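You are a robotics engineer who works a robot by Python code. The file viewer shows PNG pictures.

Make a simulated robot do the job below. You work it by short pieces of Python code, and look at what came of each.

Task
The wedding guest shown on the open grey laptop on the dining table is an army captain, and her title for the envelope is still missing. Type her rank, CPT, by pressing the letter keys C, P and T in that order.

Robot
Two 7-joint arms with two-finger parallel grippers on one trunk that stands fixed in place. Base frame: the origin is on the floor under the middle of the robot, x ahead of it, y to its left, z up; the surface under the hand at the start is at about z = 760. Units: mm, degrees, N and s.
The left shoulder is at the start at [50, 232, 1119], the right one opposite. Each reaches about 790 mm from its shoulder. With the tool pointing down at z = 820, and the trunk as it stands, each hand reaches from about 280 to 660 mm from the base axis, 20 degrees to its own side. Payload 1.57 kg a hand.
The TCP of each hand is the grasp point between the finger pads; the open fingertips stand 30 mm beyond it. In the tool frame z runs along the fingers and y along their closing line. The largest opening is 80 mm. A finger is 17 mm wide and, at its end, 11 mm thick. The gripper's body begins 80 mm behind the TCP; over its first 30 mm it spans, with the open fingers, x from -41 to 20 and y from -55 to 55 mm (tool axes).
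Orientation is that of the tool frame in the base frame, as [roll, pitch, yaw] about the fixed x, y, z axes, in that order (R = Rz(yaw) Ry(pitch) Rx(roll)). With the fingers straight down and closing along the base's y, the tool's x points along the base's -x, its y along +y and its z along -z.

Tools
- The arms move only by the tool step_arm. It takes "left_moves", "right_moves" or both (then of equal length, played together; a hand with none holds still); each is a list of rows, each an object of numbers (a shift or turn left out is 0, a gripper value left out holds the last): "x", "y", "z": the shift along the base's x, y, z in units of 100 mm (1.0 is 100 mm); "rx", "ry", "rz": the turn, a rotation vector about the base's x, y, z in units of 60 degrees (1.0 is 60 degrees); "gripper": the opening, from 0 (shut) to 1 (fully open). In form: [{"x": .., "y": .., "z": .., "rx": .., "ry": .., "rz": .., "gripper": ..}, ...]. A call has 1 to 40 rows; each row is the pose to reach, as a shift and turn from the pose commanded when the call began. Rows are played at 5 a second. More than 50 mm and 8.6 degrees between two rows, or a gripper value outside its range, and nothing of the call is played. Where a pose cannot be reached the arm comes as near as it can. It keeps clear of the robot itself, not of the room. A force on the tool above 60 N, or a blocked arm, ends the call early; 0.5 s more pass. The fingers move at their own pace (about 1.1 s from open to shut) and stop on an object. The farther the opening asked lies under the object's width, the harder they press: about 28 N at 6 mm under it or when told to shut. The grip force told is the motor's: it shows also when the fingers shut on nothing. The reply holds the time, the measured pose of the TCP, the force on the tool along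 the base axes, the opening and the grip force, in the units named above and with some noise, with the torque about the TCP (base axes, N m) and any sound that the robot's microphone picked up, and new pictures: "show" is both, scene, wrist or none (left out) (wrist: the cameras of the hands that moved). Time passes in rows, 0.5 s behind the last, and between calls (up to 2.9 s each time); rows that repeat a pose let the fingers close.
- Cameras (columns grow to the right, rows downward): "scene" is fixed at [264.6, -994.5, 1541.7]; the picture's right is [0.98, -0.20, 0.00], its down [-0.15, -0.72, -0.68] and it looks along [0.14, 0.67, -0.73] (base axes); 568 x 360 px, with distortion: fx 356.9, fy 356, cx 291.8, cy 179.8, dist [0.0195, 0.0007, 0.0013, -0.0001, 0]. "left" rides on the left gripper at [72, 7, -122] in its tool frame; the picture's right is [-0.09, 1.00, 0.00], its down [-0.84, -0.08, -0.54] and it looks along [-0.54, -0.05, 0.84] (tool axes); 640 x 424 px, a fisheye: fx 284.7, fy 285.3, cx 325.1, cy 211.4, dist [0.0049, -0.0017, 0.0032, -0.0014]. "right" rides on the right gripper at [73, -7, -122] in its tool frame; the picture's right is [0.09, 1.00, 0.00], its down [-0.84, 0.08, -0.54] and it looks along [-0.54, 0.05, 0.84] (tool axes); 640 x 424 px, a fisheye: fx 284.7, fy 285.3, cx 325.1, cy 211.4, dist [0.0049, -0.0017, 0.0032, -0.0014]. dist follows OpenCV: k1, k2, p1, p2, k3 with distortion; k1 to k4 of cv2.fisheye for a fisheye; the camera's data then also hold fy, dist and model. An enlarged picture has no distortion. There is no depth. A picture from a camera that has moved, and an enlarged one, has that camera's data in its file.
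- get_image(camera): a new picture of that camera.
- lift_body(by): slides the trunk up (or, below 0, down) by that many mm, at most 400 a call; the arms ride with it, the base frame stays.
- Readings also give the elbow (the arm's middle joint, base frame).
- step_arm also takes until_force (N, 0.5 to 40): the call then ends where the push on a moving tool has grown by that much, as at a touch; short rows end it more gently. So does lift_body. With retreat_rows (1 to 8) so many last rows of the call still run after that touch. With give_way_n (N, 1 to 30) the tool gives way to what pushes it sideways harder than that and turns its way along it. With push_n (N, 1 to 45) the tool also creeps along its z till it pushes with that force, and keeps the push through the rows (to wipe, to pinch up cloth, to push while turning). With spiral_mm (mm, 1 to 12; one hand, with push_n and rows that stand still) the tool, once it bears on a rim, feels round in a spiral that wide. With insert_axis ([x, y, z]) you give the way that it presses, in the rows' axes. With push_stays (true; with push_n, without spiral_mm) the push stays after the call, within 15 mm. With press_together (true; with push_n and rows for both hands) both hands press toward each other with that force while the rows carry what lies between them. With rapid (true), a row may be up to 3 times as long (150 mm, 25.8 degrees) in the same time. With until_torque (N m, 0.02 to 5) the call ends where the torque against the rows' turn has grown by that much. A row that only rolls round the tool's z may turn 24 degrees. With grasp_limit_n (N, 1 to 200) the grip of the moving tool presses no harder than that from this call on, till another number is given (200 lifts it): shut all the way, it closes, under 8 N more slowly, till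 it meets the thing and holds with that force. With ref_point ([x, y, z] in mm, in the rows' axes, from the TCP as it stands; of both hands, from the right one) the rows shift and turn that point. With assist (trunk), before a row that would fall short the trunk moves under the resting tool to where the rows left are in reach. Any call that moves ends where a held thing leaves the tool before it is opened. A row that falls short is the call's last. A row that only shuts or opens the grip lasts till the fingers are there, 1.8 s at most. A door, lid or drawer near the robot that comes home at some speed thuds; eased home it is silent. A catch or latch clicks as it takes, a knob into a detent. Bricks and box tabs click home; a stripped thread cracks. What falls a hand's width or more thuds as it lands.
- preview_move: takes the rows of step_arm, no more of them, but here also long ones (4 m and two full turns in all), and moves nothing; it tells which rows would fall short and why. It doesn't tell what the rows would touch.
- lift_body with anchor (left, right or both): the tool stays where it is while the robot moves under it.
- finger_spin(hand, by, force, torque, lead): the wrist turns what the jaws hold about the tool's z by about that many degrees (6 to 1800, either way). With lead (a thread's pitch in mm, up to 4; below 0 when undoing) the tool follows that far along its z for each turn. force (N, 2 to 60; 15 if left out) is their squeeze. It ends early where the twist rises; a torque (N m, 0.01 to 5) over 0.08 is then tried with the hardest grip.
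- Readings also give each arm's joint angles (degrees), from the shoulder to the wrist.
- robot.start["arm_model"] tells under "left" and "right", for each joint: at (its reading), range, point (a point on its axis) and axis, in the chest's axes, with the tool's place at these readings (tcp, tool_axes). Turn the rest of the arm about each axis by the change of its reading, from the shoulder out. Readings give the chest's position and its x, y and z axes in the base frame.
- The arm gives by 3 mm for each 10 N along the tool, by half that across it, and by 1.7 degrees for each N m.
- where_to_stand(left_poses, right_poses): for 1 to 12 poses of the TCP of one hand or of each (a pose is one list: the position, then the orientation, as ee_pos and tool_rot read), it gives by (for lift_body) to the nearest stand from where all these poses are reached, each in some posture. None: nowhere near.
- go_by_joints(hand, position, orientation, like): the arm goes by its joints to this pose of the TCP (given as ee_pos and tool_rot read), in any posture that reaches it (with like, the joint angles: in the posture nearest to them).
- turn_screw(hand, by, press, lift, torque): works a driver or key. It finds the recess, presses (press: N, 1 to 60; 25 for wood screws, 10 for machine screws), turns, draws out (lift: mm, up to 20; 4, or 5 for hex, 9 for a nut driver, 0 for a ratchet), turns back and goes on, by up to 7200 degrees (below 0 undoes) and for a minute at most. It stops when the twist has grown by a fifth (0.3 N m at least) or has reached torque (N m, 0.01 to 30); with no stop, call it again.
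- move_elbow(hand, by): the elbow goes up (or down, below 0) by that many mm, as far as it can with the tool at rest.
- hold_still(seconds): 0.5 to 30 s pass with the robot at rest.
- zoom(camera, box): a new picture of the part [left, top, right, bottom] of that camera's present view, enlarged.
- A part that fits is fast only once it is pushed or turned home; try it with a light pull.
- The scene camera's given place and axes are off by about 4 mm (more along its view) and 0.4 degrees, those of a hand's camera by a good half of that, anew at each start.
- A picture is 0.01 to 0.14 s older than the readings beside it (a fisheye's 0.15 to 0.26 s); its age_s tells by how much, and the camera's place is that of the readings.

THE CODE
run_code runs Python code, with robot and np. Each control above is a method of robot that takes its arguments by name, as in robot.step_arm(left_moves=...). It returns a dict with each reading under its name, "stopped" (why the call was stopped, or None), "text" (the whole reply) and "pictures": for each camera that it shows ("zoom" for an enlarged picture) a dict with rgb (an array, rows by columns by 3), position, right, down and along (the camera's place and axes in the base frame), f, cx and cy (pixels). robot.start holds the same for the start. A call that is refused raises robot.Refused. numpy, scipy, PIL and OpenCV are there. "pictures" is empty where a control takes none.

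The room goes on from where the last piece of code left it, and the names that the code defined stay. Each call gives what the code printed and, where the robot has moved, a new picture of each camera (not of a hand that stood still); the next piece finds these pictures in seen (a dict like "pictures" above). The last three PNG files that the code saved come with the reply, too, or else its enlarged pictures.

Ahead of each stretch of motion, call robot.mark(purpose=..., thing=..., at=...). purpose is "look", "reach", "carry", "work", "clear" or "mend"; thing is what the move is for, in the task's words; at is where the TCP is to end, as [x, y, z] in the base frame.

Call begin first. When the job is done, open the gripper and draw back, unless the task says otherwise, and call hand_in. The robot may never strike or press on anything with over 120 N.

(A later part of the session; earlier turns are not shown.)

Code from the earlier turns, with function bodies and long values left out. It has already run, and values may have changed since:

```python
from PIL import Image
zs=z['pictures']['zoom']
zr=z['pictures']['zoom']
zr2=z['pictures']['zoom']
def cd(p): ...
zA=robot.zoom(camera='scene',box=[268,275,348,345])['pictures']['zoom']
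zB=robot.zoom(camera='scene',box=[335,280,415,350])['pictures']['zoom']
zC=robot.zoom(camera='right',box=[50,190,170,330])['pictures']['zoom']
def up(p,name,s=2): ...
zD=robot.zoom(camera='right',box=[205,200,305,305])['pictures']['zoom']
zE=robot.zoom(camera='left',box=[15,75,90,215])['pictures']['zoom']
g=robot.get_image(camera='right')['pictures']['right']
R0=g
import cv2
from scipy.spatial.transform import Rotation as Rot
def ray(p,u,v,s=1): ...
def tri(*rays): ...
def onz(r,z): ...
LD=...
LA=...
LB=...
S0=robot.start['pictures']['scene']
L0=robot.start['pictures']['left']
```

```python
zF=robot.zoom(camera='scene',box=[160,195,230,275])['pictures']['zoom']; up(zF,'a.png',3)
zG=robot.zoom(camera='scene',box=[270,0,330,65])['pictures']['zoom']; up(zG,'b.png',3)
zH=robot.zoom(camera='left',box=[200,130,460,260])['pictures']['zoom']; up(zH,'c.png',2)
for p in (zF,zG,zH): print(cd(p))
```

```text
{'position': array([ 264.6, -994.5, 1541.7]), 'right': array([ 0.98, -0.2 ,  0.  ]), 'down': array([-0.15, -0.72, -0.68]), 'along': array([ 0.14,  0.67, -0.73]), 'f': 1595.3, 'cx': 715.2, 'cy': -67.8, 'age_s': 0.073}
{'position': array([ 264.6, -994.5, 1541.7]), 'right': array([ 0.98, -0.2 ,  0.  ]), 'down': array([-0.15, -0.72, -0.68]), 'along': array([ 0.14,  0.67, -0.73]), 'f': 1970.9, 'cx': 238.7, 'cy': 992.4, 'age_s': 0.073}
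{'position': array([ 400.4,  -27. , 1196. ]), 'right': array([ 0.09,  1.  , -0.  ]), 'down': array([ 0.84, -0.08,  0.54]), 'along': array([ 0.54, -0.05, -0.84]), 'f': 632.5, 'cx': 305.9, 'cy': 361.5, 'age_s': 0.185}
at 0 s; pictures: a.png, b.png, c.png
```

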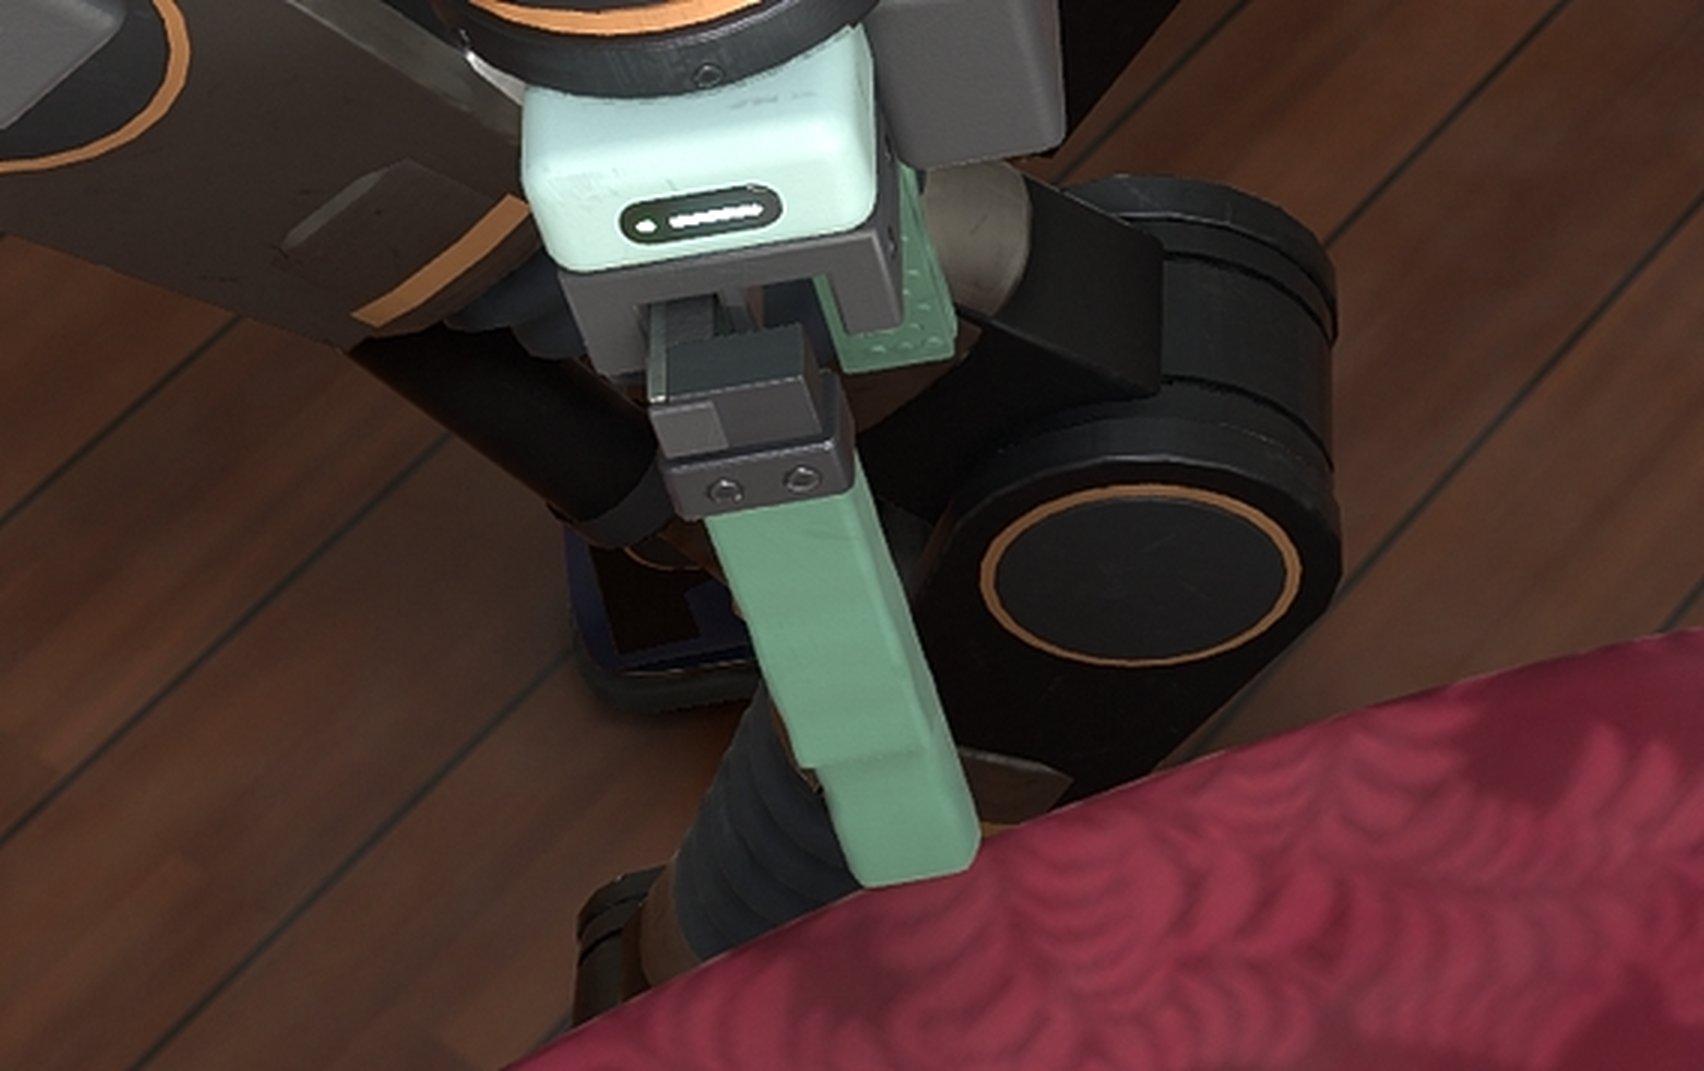

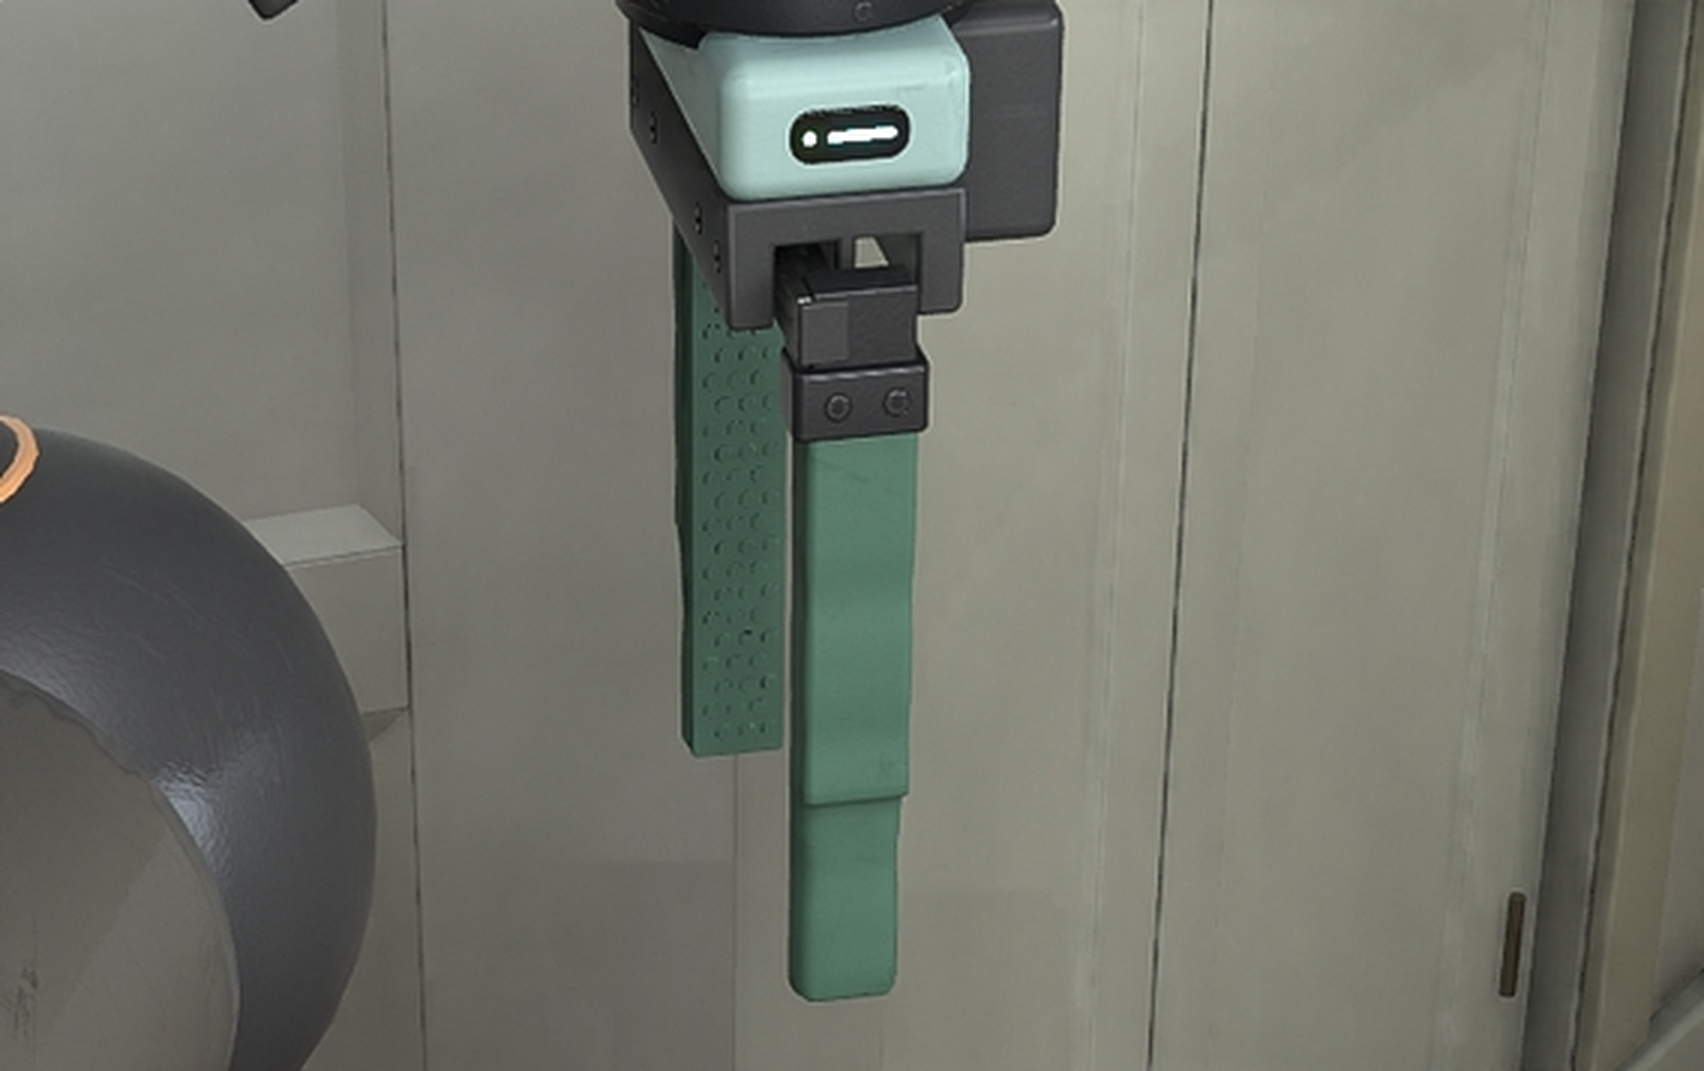

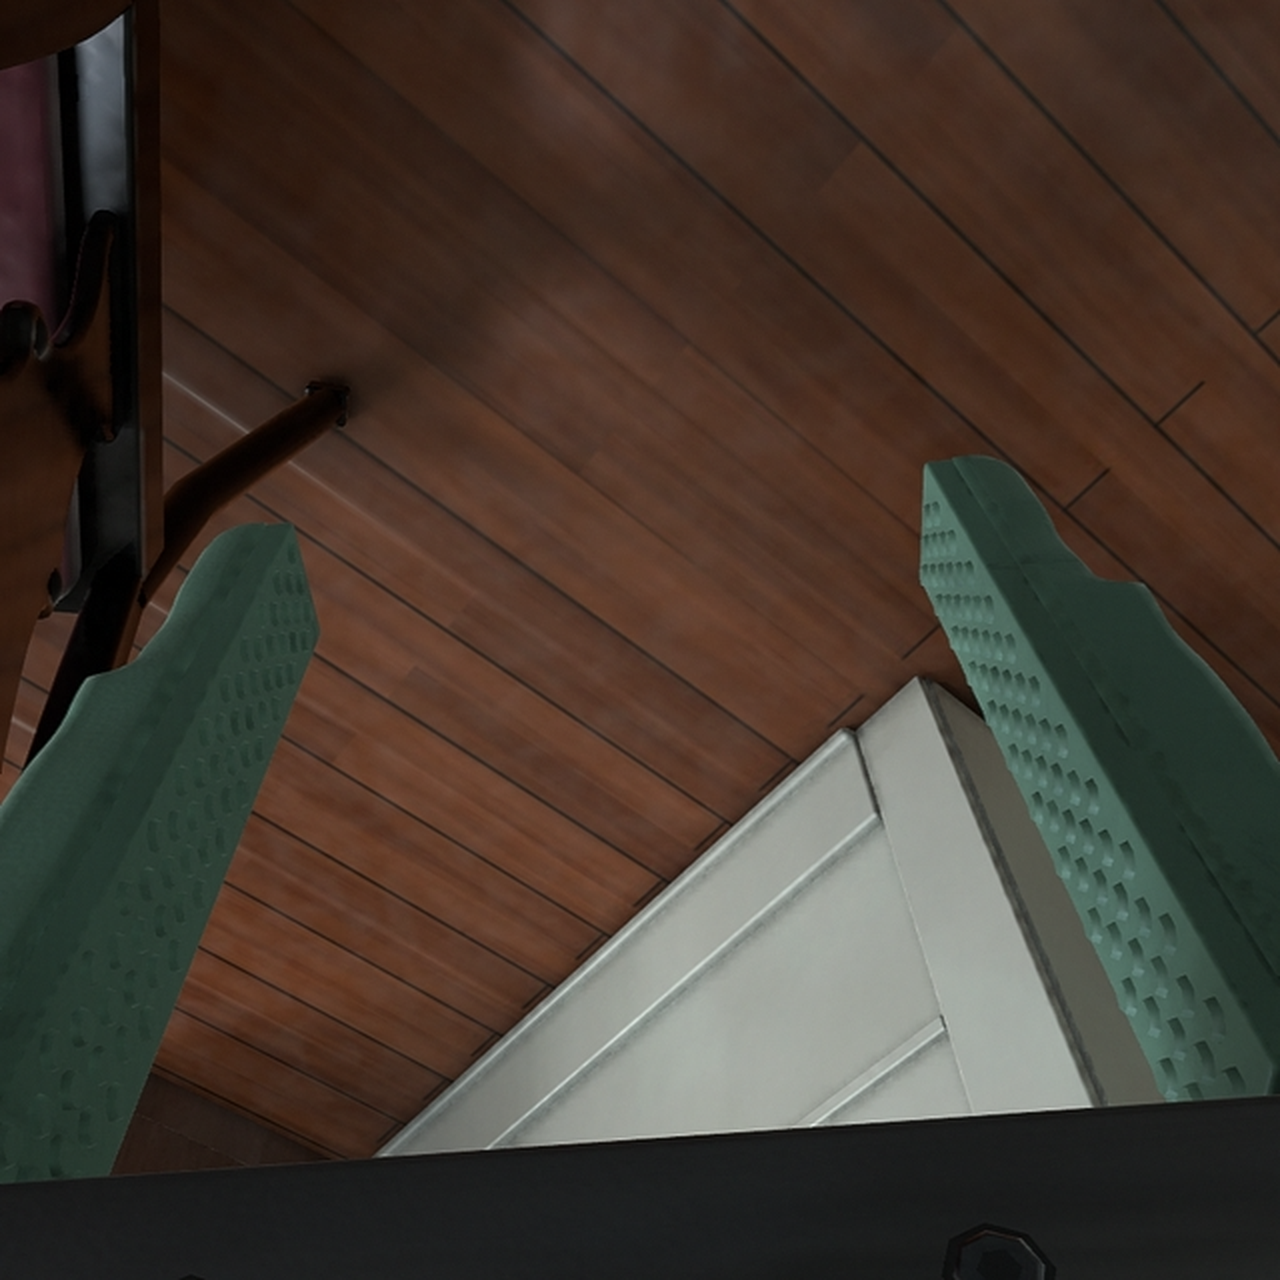

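```python
def Rm(rpy): return Rot.from_euler('xyz',rpy,degrees=True).as_matrix()
st=robot.start
def totool(r,pos,rpy):
    R=Rm(rpy); return R.T@(r[0]-np.array(pos)),R.T@r[1]
def onax(r,i,val): o,d=r; return o+d*(val-o[i])/d[i]
for uv in [(924,465),(953,457),(985,456),(1005,461),(1025,479),(1045,510),(1058,540),(1095,576),(1143,585),(292,523),(268,523),(240,524),(220,535),(195,565),(172,610),(130,665),(88,679)]:
    print(uv,onax(totool(ray(zH,*uv,2),st['left_ee_pos'],st['left_tool_rot']),0,8.5))
for uv,y in [((924,465),40),((920,580),40),((292,523),-40),((320,635),-40)]:
    print(uv,onax(totool(ray(zH,*uv,2),st['left_ee_pos'],st['left_tool_rot']),1,y),onax(totool(ray(zH,*uv,2),st['left_ee_pos'],st['left_tool_rot']),2,30))
zI=robot.zoom(camera='right',box=[200,130,440,240])['pictures']['zoom']; up(zI,'c.png',2); print(cd(zI))
# keyboard frame
ex=np.array([504.3-342.91,-705.49+655.42,0]); 
ex=np.array([507.43-383.93,-727.46+690.81,0]); ex/=np.linalg.norm(ex); ey=np.cross([0,0,1],ex); print(ex,ey,np.degrees(np.arctan2(ex[1],ex[0])))
# laptop side plane
c1=onz(ray(zs,93,18),784); c2=onz(ray(zs,474,46),784); c3=onz(ray(zs,54,345),784); print(c1,c2,c3)
def onplane(r,p,n): o,d=r; return o+d*((p-o)@n)/(d@n)
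for uv in [(340,353),(14,470)]:
    print('lid',onplane(ray(R0,*uv,2),c1,ex))
print('lid far',onplane(ray(R0,152,717,2),c2-ex*15,ex),onplane(ray(R0,30,493,2),c1+ex*15,ex),onplane(ray(R0,316,383,2),c1+ex*15,ex))
```

```text
(924, 465) [ 8.5  43.68 33.42]
(953, 457) [ 8.5  47.79 35.24]
(985, 456) [ 8.5  51.76 34.62]
(1005, 461) [ 8.5  53.75 32.4 ]
(1025, 479) [ 8.5  54.61 26.17]
(1045, 510) [ 8.5  54.38 16.69]
(1058, 540) [ 8.5  53.51  8.52]
(1095, 576) [ 8.5  54.69 -0.74]
(1143, 585) [ 8.5  58.7  -3.59]
(292, 523) [  8.5  -39.2   32.65]
(268, 523) [  8.5  -42.59  33.36]
(240, 524) [  8.5  -46.51  33.86]
(220, 535) [  8.5  -48.4   30.75]
(195, 565) [  8.5  -49.25  21.97]
(172, 610) [  8.5  -48.56   9.82]
(130, 665) [  8.5  -49.46  -2.78]
(88, 679) [  8.5  -53.31  -5.15]
(924, 465) [15.44 40.   16.71] [ 9.92 42.93 30.  ]
(920, 580) [ 0.88 40.   16.27] [-6.28 43.03 30.  ]
(292, 523) [  7.44 -40.    35.18] [  9.6  -38.37  30.  ]
(320, 635) [ -9.74 -40.    35.14] [ -7.04 -38.38  30.  ]
{'position': array([  89.9, -576.6, 1102.6]), 'right': array([-0.09,  1.  ,  0.  ]), 'down': array([0.84, 0.08, 0.54]), 'along': array([ 0.54,  0.05, -0.84]), 'f': 693.2, 'cx': 335.3, 'cy': 391.4, 'age_s': 0.237}
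[ 0.96 -0.28  0.  ] [ 0.28  0.96 -0.  ] -16.52884203143421
[ 328.49 -527.82  784.  ] [ 610.91 -611.75  784.  ] [ 261.26 -759.41  784.  ]
lid [ 255.77 -772.87  785.53]
lid [ 222.96 -883.43  983.23]
lid far [ 493.55 -954.5   980.67] [ 238.94 -882.31  981.24] [ 268.17 -783.79  806.42]
at 0 s; pictures: c.png
```

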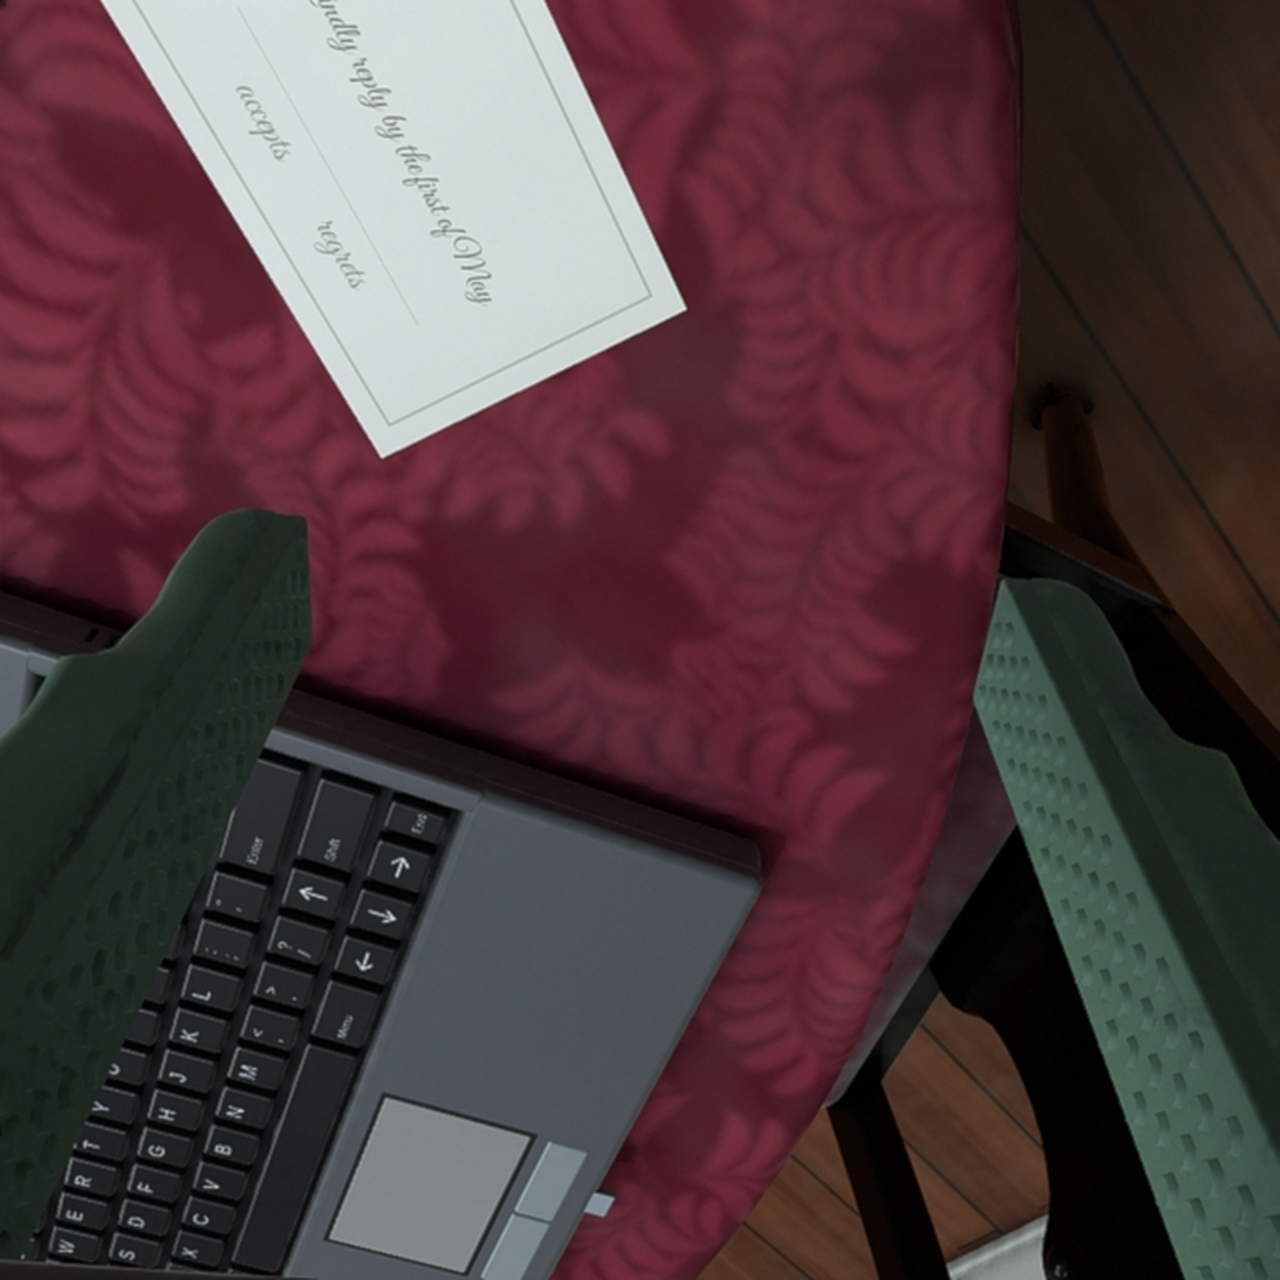

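```python
ZK=784.7
keys={'C':onz(ray(zB,672,358,3),ZK),'T':onz(ray(zA,1547,698,3),ZK),'P':onz(ray(zA,878,643,3),ZK)}
off=np.array([486.66,-700.21,ZK])-onz(ray(zB,*LB['C'],3),ZK)
keys={k:v+off for k,v in keys.items()}; print(keys,off)
Rdown=np.diag([-1.,1,-1])
lean=(ex-ey)/np.sqrt(2); ax=np.cross([0,0,-1],lean)
Rg=Rot.from_rotvec(ax*np.radians(29)).as_matrix()@Rot.from_euler('z',-16.5,degrees=True).as_matrix()@Rdown
print(Rg, Rot.from_matrix(Rg).as_euler('xyz',degrees=True))
tip=np.array([8.5,9.0,30.])
for c in [(8.5,9,30),(8.5,-9,30),(-8.5,9,30),(-8.5,-9,30),(73,-7,-122),(20,55,-80),(0,0,-210)]: print(c,Rg@(np.array(c)-tip))
aim=(-ex+ey)*2.0
def tcp_for(k,h): return keys[k]+aim+np.array([0,0,h])-Rg@tip
def row(dp,rv=(0,0,0),g=None):
    r=dict(x=dp[0]/100,y=dp[1]/100,z=dp[2]/100,rx=np.degrees(rv[0])/60,ry=np.degrees(rv[1])/60,rz=np.degrees(rv[2])/60)
    if g is not None: r['gripper']=g
    return {a:float(b) for a,b in r.items()}
p0=np.array(st['right_ee_pos']);Rs=Rm(st['right_tool_rot'])
p1=tcp_for('C',22); rv=Rot.from_matrix(Rg@Rs.T).as_rotvec()
N=14;rows=[]
for i in range(1,N+1):
    t=i/N;s=0.5-0.5*np.cos(np.pi*t)
    d=(p1-p0)*s; d[2]=(p1-p0)[2]*s**1.5
    rows.append(row(d,rv*s,max(0,1-t*1.6)))
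print(p1)
print(robot.preview_move(right_moves=rows)['text'])
```

```text
{'C': array([ 484.62, -697.53,  784.7 ]), 'T': array([ 451.24, -729.35,  784.7 ]), 'P': array([ 362.98, -703.28,  784.7 ])} [-1.17 -1.43  0.  ]
[[-0.92  0.33  0.23]
 [ 0.21  0.88 -0.43]
 [-0.34 -0.34 -0.87]] [-158.59   20.04  167.33]
(8.5, 9, 30) [0. 0. 0.]
(8.5, -9, 30) [ -5.87 -15.86   6.17]
(-8.5, 9, 30) [15.58 -3.5   5.82]
(-8.5, -9, 30) [  9.71 -19.36  12.  ]
(73, -7, -122) [-99.47  63.98 116.33]
(20, 55, -80) [-20.95  89.77  76.49]
(0, 0, -210) [-50.61  92.6  215.91]
[ 481.19 -691.94  838.94]
every row is in reach
at 0 s; pictures: scene
```

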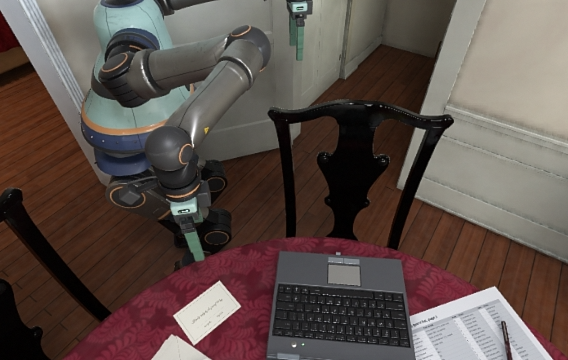

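```python
robot.mark(purpose='reach',thing='letter key C',at=p1.tolist())
r=robot.step_arm(right_moves=rows); print(r['text'])
cmd=p1.copy()
h1=robot.zoom(camera='right',box=[265,115,385,235]); print(h1['text']); zJ=h1['pictures']['zoom']; up(zJ,'a.png',2); print(cd(zJ))
zK=robot.zoom(camera='scene',box=[335,275,415,345])['pictures']['zoom']; up(zK,'b.png',3)
```

```text
t: 3.3
left_ee_pos: [473.1, -36.4, 1074.1]
left_tool_rot: [-180.0, -0.1, -180.0]
left_ft_force: [0.0, -1.0, -0.9]
left_wrist_torque: [0.05, 0.04, 0.04]
left_width: 80.2
left_gripper_force: 0.0
left_joint angles: [98.8, -4.8, -66.8, 57.7, 85.5, -113.6, 63.3]
left_elbow: [338.2, 187.6, 1172.3]
right_ee_pos: [481.6, -691.8, 839.6]
right_tool_rot: [-158.6, 20.1, 167.3]
right_ft_force: [0.2, 0.3, 0.4]
right_wrist_torque: [0.03, 0.0, 0.05]
right_width: 0.0
right_gripper_force: 22.0
right_joint angles: [81.4, 19.0, 99.8, 49.9, 96.8, 50.8, 124.6]
right_elbow: [317.0, -346.8, 1074.5]
right joints allow a turn about the tool's z of: [40.0, -300.0]
trunk travel left (down, up): [-288.0, 155.0]
chest position: [0.2, -0.1, 1119.8]
chest axes: [[1.0, 0.0, 0.0], [0.0, 1.0, 0.0], [0.0, 0.0, 1.0]]
5.05 times; it has an f, cx and cy of its own
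{'position': array([ 384.9, -631.9,  922.3]), 'right': array([ 0.24,  0.9 , -0.37]), 'down': array([0.67, 0.13, 0.73]), 'along': array([ 0.71, -0.43, -0.57]), 'f': 1438.8, 'cx': 320.2, 'cy': 516.0, 'age_s': 0.228}
at 3 s; pictures: scene, right, a.png, b.png
```

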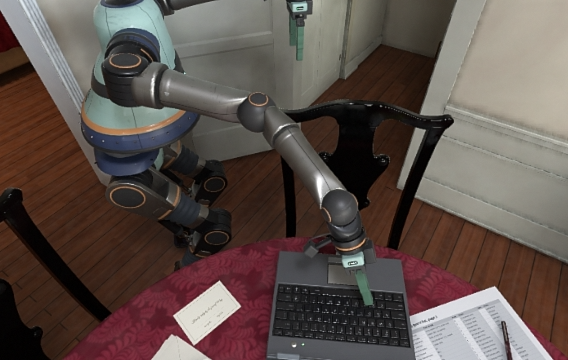

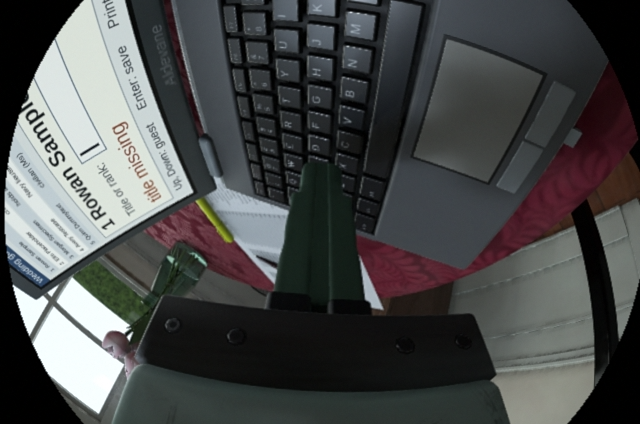

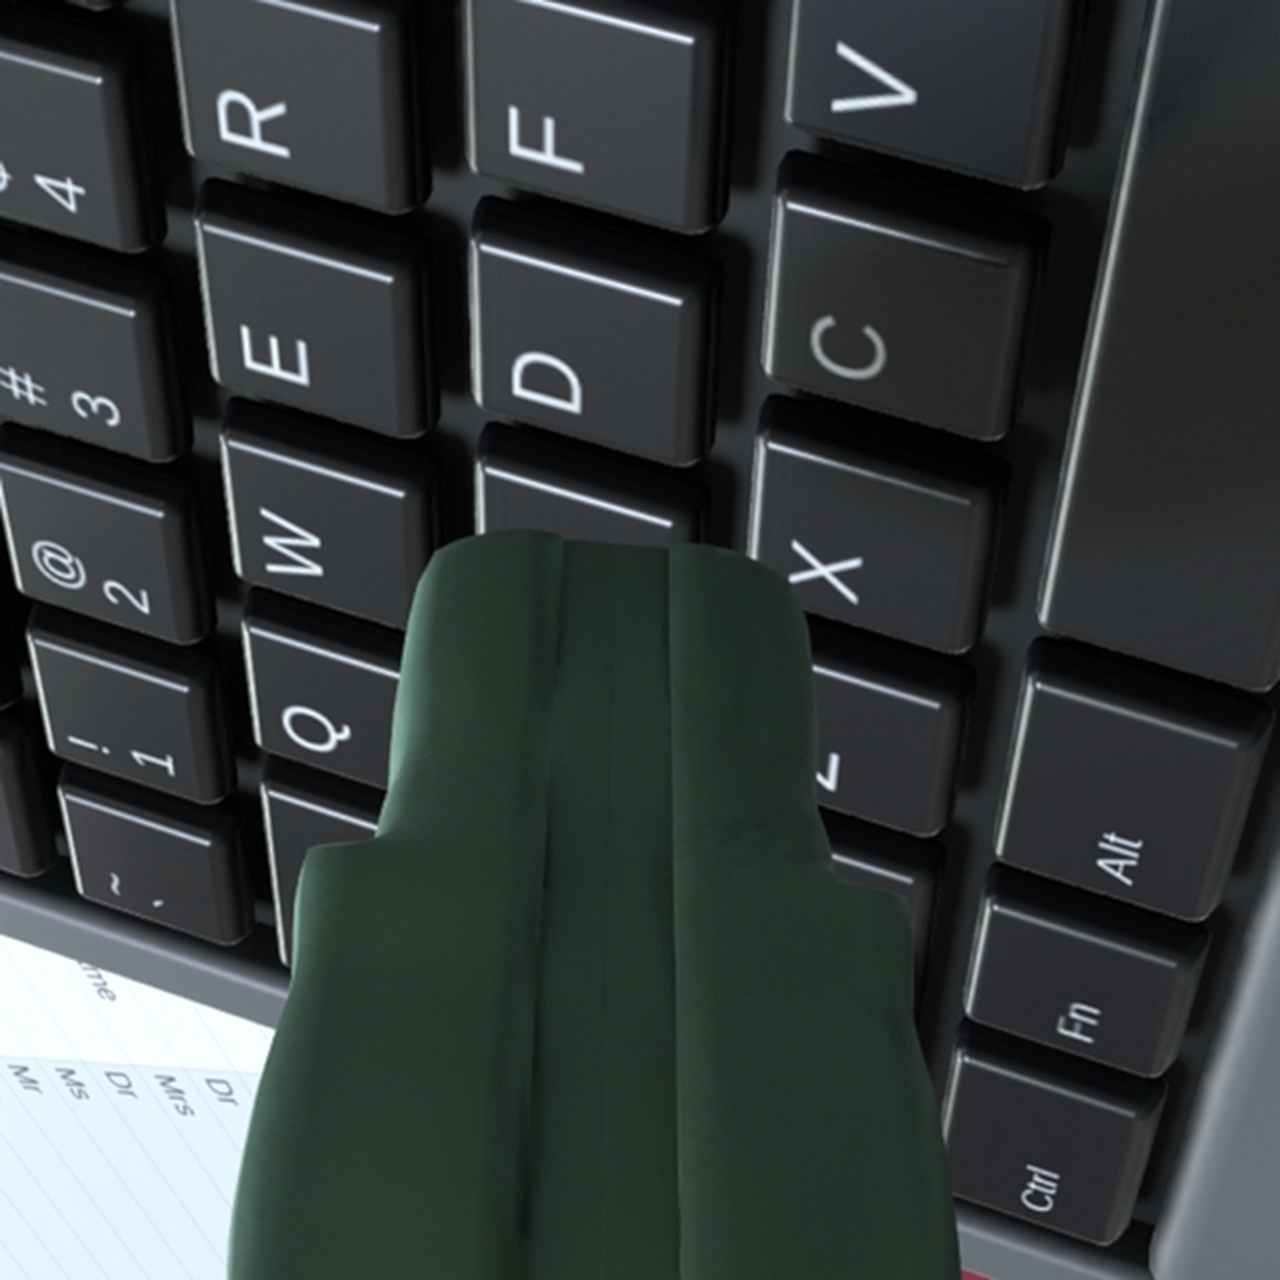

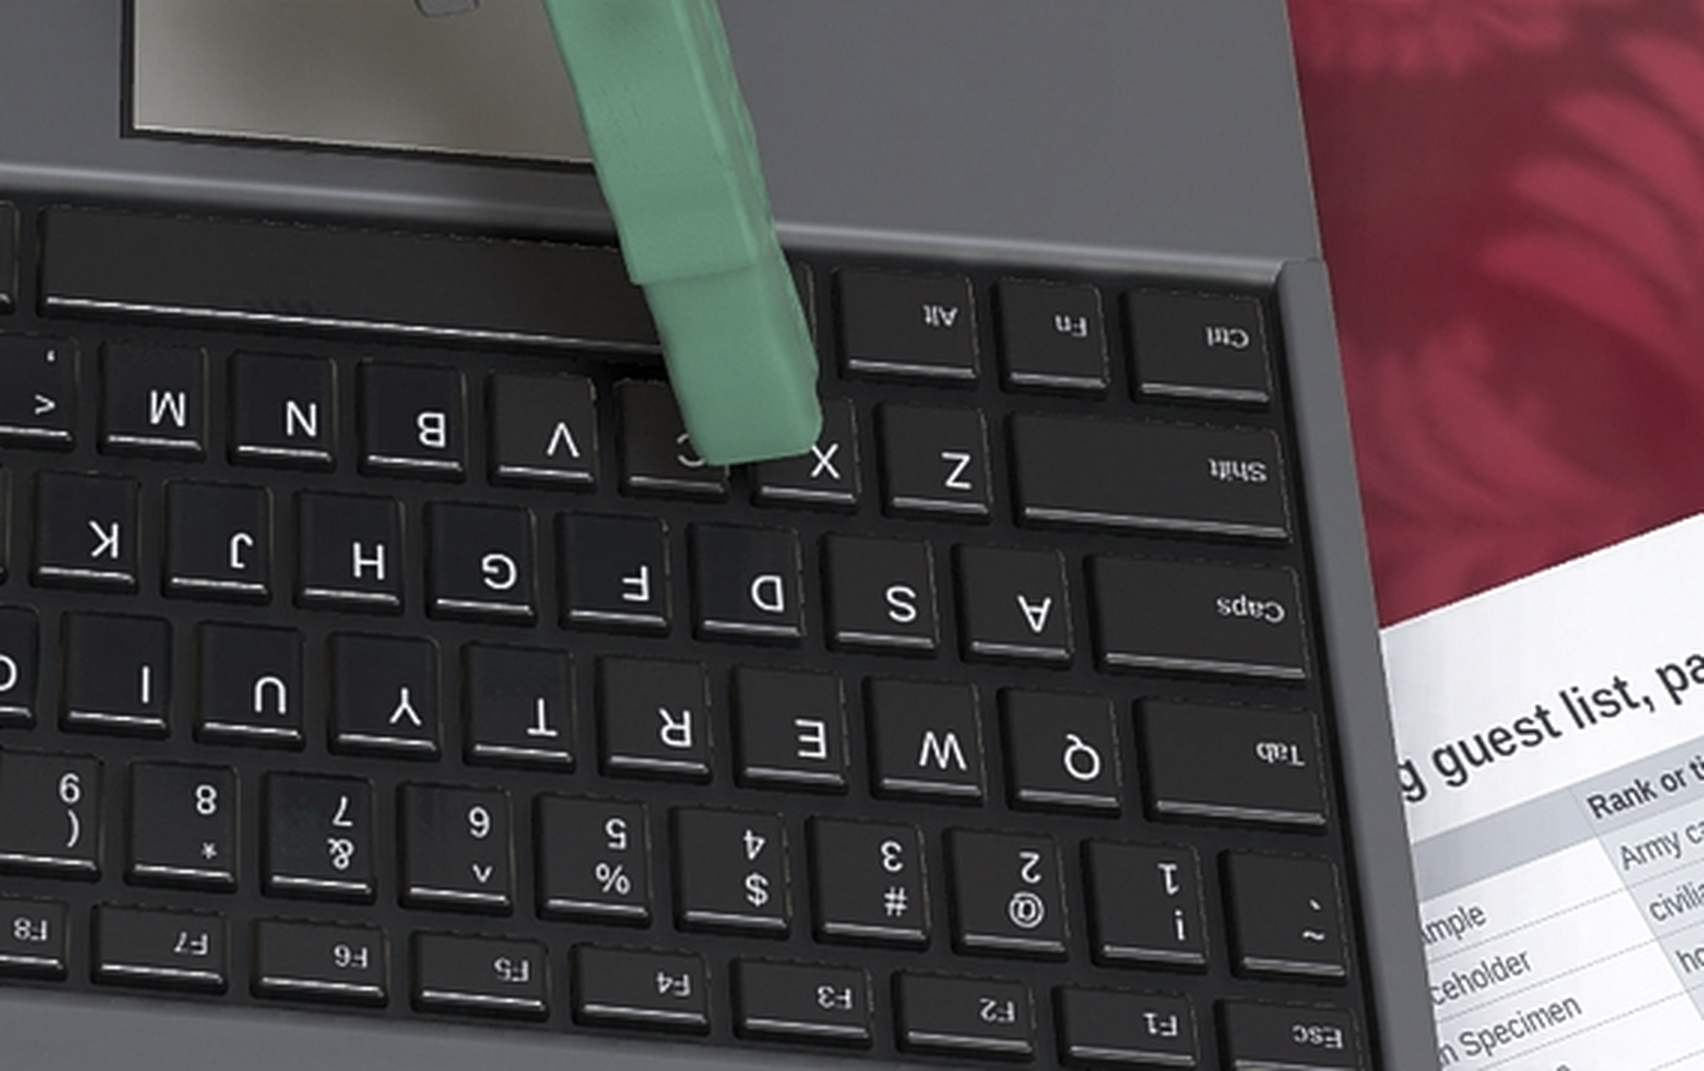

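```python
LJ={'R':(254,124),'F':(546,141),'V':(873,86),'E':(276,355),'D':(547,381),'C':(849,347),'W':(292,545),'X':(826,572)}
LB.update({'F':(635,506)})
for k in LJ:
    print(k,onz(ray(zJ,*LJ[k],2),ZK),onz(ray(zB,*LB[k],3),ZK)+off, tri(ray(zJ,*LJ[k],2),ray(zB,*LB[k],3)))
print('C centre',onz(ray(zJ,893,322,2),ZK))
pos,rpy=r['right_ee_pos'],r['right_tool_rot']
for uv in [(614,543),(560,539),(668,548),(700,545),(745,554),(775,568),(795,590),(808,630),(815,700),(520,530),(475,536),(440,550),(420,585),(398,690),(308,848),(904,898)]:
    print(uv,onax(totool(ray(zJ,*uv,2),pos,rpy),0,8.5),onax(totool(ray(zJ,*uv,2),pos,rpy),2,30))
for uv in [(305,518),(313,645),(1001,578),(975,695)]:
    print(uv,onax(totool(ray(zI,*uv,2),st['right_ee_pos'],st['right_tool_rot']),2,30))
zL=robot.zoom(camera='right',box=[225,0,405,180])['pictures']['zoom']; up(zL,'a.png',2); print(cd(zL))
```

```text
R [ 470.12 -739.85  784.7 ] [ 471.03 -737.24  784.7 ] (array([ 469.88, -737.44,  787.76]), [1.49, 1.49])
F [ 471.46 -719.07  784.7 ] [ 472.35 -716.86  784.7 ] (array([ 471.29, -717.13,  787.56]), [1.47, 1.47])
V [ 468.03 -696.87  784.7 ] [ 469.17 -695.08  784.7 ] (array([ 468.15, -695.41,  787.28]), [1.53, 1.53])
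E [ 488.04 -745.22  784.7 ] [ 488.78 -742.46  784.7 ] (array([ 487.57, -742.73,  787.67]), [1.53, 1.53])
D [ 489.44 -724.39  784.7 ] [ 489.89 -722.09  784.7 ] (array([ 488.9 , -722.37,  787.47]), [1.38, 1.38])
C [ 486.05 -702.05  784.7 ] [ 486.66 -700.21  784.7 ] (array([ 485.79, -700.52,  787.16]), [1.39, 1.39])
W [ 505.14 -750.52  784.7 ] [ 505.77 -747.65  784.7 ] (array([ 504.5 , -747.98,  787.56]), [1.59, 1.59])
X [ 504.45 -707.5   784.7 ] [ 504.38 -705.38  784.7 ] (array([ 503.56, -705.75,  787.37]), [1.25, 1.25])
C centre [ 484.11 -698.74  784.7 ]
(614, 543) [ 8.5  -2.88 29.5 ] [ 8.29 -2.86 30.  ]
(560, 539) [ 8.5 -5.9 29.4] [ 8.24 -5.89 30.  ]
(668, 548) [ 8.5   0.15 29.45] [ 8.27  0.18 30.  ]
(700, 545) [ 8.5   1.96 30.26] [ 8.61  1.95 30.  ]
(745, 554) [ 8.5   4.48 29.55] [ 8.31  4.52 30.  ]
(775, 568) [ 8.5   6.11 27.97] [ 7.62  6.3  30.  ]
(795, 590) [ 8.5   7.11 25.22] [ 6.39  7.58 30.  ]
(808, 630) [ 8.5   7.58 20.16] [ 4.01  8.62 30.  ]
(815, 700) [ 8.5   7.53 11.77] [-0.34  9.57 30.  ]
(520, 530) [ 8.5  -8.16 30.18] [ 8.57 -8.16 30.  ]
(475, 536) [  8.5  -10.61  28.8 ] [  7.98 -10.64  30.  ]
(440, 550) [  8.5  -12.42  26.47] [  6.96 -12.54  30.  ]
(420, 585) [  8.5  -13.2   21.65] [  4.73 -13.55  30.  ]
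(398, 690) [  8.5  -13.46   8.94] [ -1.94 -14.48  30.  ]
(308, 848) [  8.5  -16.31  -7.59] [-12.86 -19.34  30.  ]
(904, 898) [ 8.5  10.6  -7.74] [-12.98  16.57  30.  ]
(305, 518) [  7.24 -43.98  30.  ]
(313, 645) [ -9.23 -43.83  30.  ]
(1001, 578) [ 7.28 37.85 30.  ]
(975, 695) [-8.61 38.11 30.  ]
{'position': array([ 384.9, -631.9,  922.3]), 'right': array([ 0.24,  0.9 , -0.37]), 'down': array([0.67, 0.13, 0.73]), 'along': array([ 0.71, -0.43, -0.57]), 'f': 750.0, 'cx': 357.1, 'cy': 722.6, 'age_s': 0.228}
at 3 s; pictures: a.png
```

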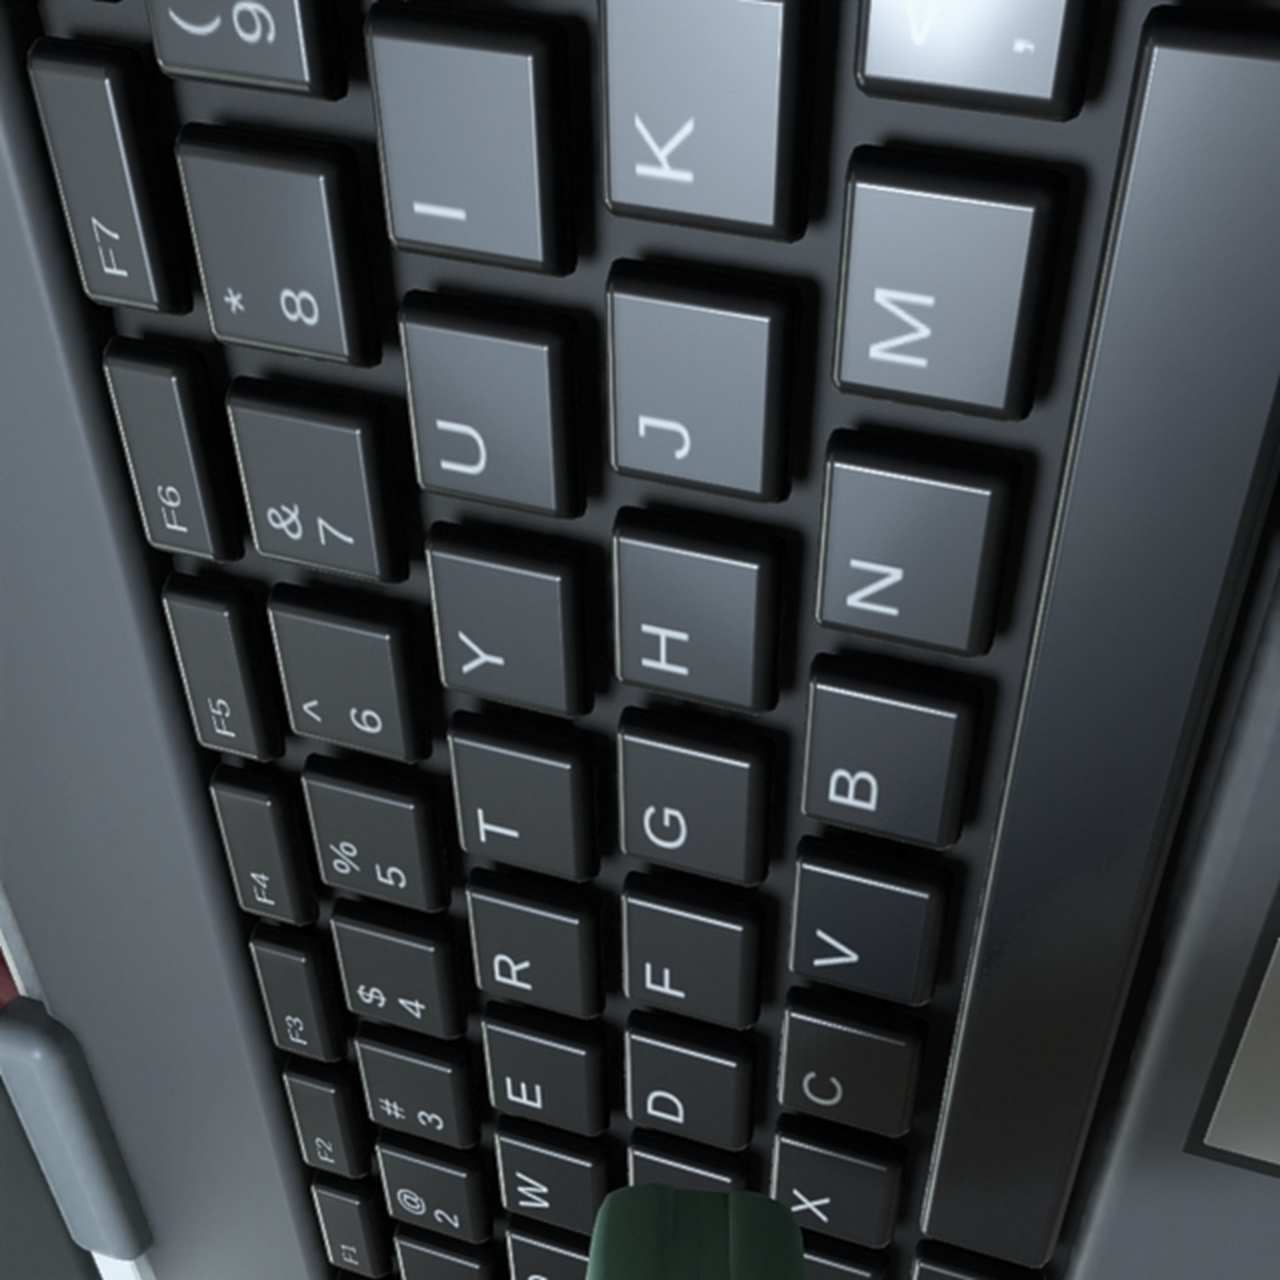

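```python
from scipy.optimize import least_squares
LL={'K':(664,150),'M':(902,326),'N':(875,587),'H':(665,650),'G':(665,827),'B':(853,789),'T':(498,826),'R':(512,971),'F':(665,980),'V':(836,950),'C':(822,1088),'D':(666,1106),'E':(524,1092),'W':(531,1191)}
names=sorted(set(LD)|set(LA)|set(LB)|set(LL)|set(LJ))
obs=[]
for L,p,s,c in [(LD,zD,2,'h'),(LJ,zJ,2,'h'),(LL,zL,2,'h'),(LA,zA,3,'s'),(LB,zB,3,'s')]:
    for k,uv in L.items(): obs.append((names.index(k),p,uv,s,c))
def cray(p,uv,s,q):
    o,d=ray(p,*uv,s); C=np.array([p['right'],p['down'],p['along']]).T
    return o+C@q[:3], Rot.from_rotvec(C@np.radians(q[3:])).apply(d)
fing=[(zJ,(614,543),pos,rpy,(8.3,0,30)),(zI,(305,518),st['right_ee_pos'],st['right_tool_rot'],(8.3,-40,30)),(zI,(313,645),st['right_ee_pos'],st['right_tool_rot'],(-8.3,-40,30)),(zI,(1001,578),st['right_ee_pos'],st['right_tool_rot'],(8.3,40,30)),(zI,(975,695),st['right_ee_pos'],st['right_tool_rot'],(-8.3,40,30))]
def res(x):
    qh,qs,z=x[:6],x[6:12],x[12];P=x[13:].reshape(-1,2);out=[qh[:3]/1.5,qh[3:]/0.2,qs[:3]/3,qs[3:]/0.35]
    for i,p,uv,s,c in obs:
        o,d=cray(p,uv,s,qh if c=='h' else qs); out.append(np.cross(np.r_[P[i],z]-o,d)/(1.0 if p is zD else 0.4))
    for p,uv,ps,rp,t in fing:
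        o,d=cray(p,uv,2,qh); out.append(np.cross(np.array(ps)+Rm(rp)@np.array(t)-o,d)/0.6)
    return np.concatenate(out)
P0=np.array([onz(ray(zB,*LB[k],3) if k in LB else ray(zA,*LA[k],3),ZK)[:2] for k in names])
sol=least_squares(res,np.r_[np.zeros(12),ZK,P0.ravel()]); x=sol.x
qh,qs,zk=x[:6],x[6:12],x[12]; print(qh,qs,zk,np.sqrt(np.mean(sol.fun**2)))
keys={'C':onz(cray(zB,(672,358),3,qs),zk),'T':onz(cray(zA,(1547,698),3,qs),zk),'P':onz(cray(zA,(878,643),3,qs),zk)}
print(keys)
cs=[onz(cray(zJ,uv,2,qh),zk) for uv in [(783,198),(1012,266),(990,432),(768,370)]]; print(cs,np.mean(cs,0))
cs=[onz(cray(zL,uv,2,qh),zk) for uv in [(449,733),(571,765),(580,873),(463,845)]]; print(cs,np.mean(cs,0))
print('tip now',np.array(pos)+Rm(rpy)@tip)
```

```text
[ 3.13 -1.33  0.95 -0.3  -0.08 -0.03] [-0.99 -0.86 -2.66  0.03 -0.06  0.21] 785.3027812615636 0.28795573388362
{'C': array([ 483.22, -696.02,  785.3 ]), 'T': array([ 449.74, -727.81,  785.3 ]), 'P': array([ 361.37, -701.39,  785.3 ])}
[array([ 474.87, -700.73,  785.3 ]), array([ 479.31, -687.26,  785.3 ]), array([ 491.34, -690.59,  785.3 ]), array([ 487.26, -704.55,  785.3 ])] [ 483.2  -695.78  785.3 ]
[array([ 441.22, -732.4 ,  785.3 ]), array([ 445.54, -718.85,  785.3 ]), array([ 457.48, -722.01,  785.3 ]), array([ 453.6 , -736.02,  785.3 ])] [ 449.46 -727.32  785.3 ]
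tip now [ 483.71 -694.91  807.36]
at 3 s; pictures: none, as the robot has not moved
```

```python
keys={'C':np.array([483.2,-695.9,785.3]),'T':np.array([449.6,-727.6,785.3]),'P':np.array([361.3,-701.2,785.3])}
def brief(r): print({k:r[k] for k in ('t','stopped','right_ee_pos','right_tool_rot','right_ft_force','right_elbow')}); print('tip',np.array(r['right_ee_pos'])+Rm(r['right_tool_rot'])@tip)
tg=tcp_for('C',7); d=tg-np.array(pos); print(d)
robot.mark(purpose='reach',thing='letter key C',at=tg.tolist())
r=robot.step_arm(right_moves=[row(d*s) for s in (0.35,0.8,1)]); brief(r)
zM=robot.zoom(camera='right',box=[285,125,375,215])['pictures']['zoom']; up(zM,'a.png',2)
```

```text
[ -1.83   1.49 -15.06]
{'t': 4.2, 'stopped': None, 'right_ee_pos': [479.4, -690.5, 825.2], 'right_tool_rot': [-158.6, 20.0, 167.2], 'right_ft_force': [0.0, 0.0, 0.3], 'right_elbow': [316.3, -341.8, 1068.7]}
tip [ 481.45 -693.6   792.96]
at 4 s; pictures: scene, right, a.png
```

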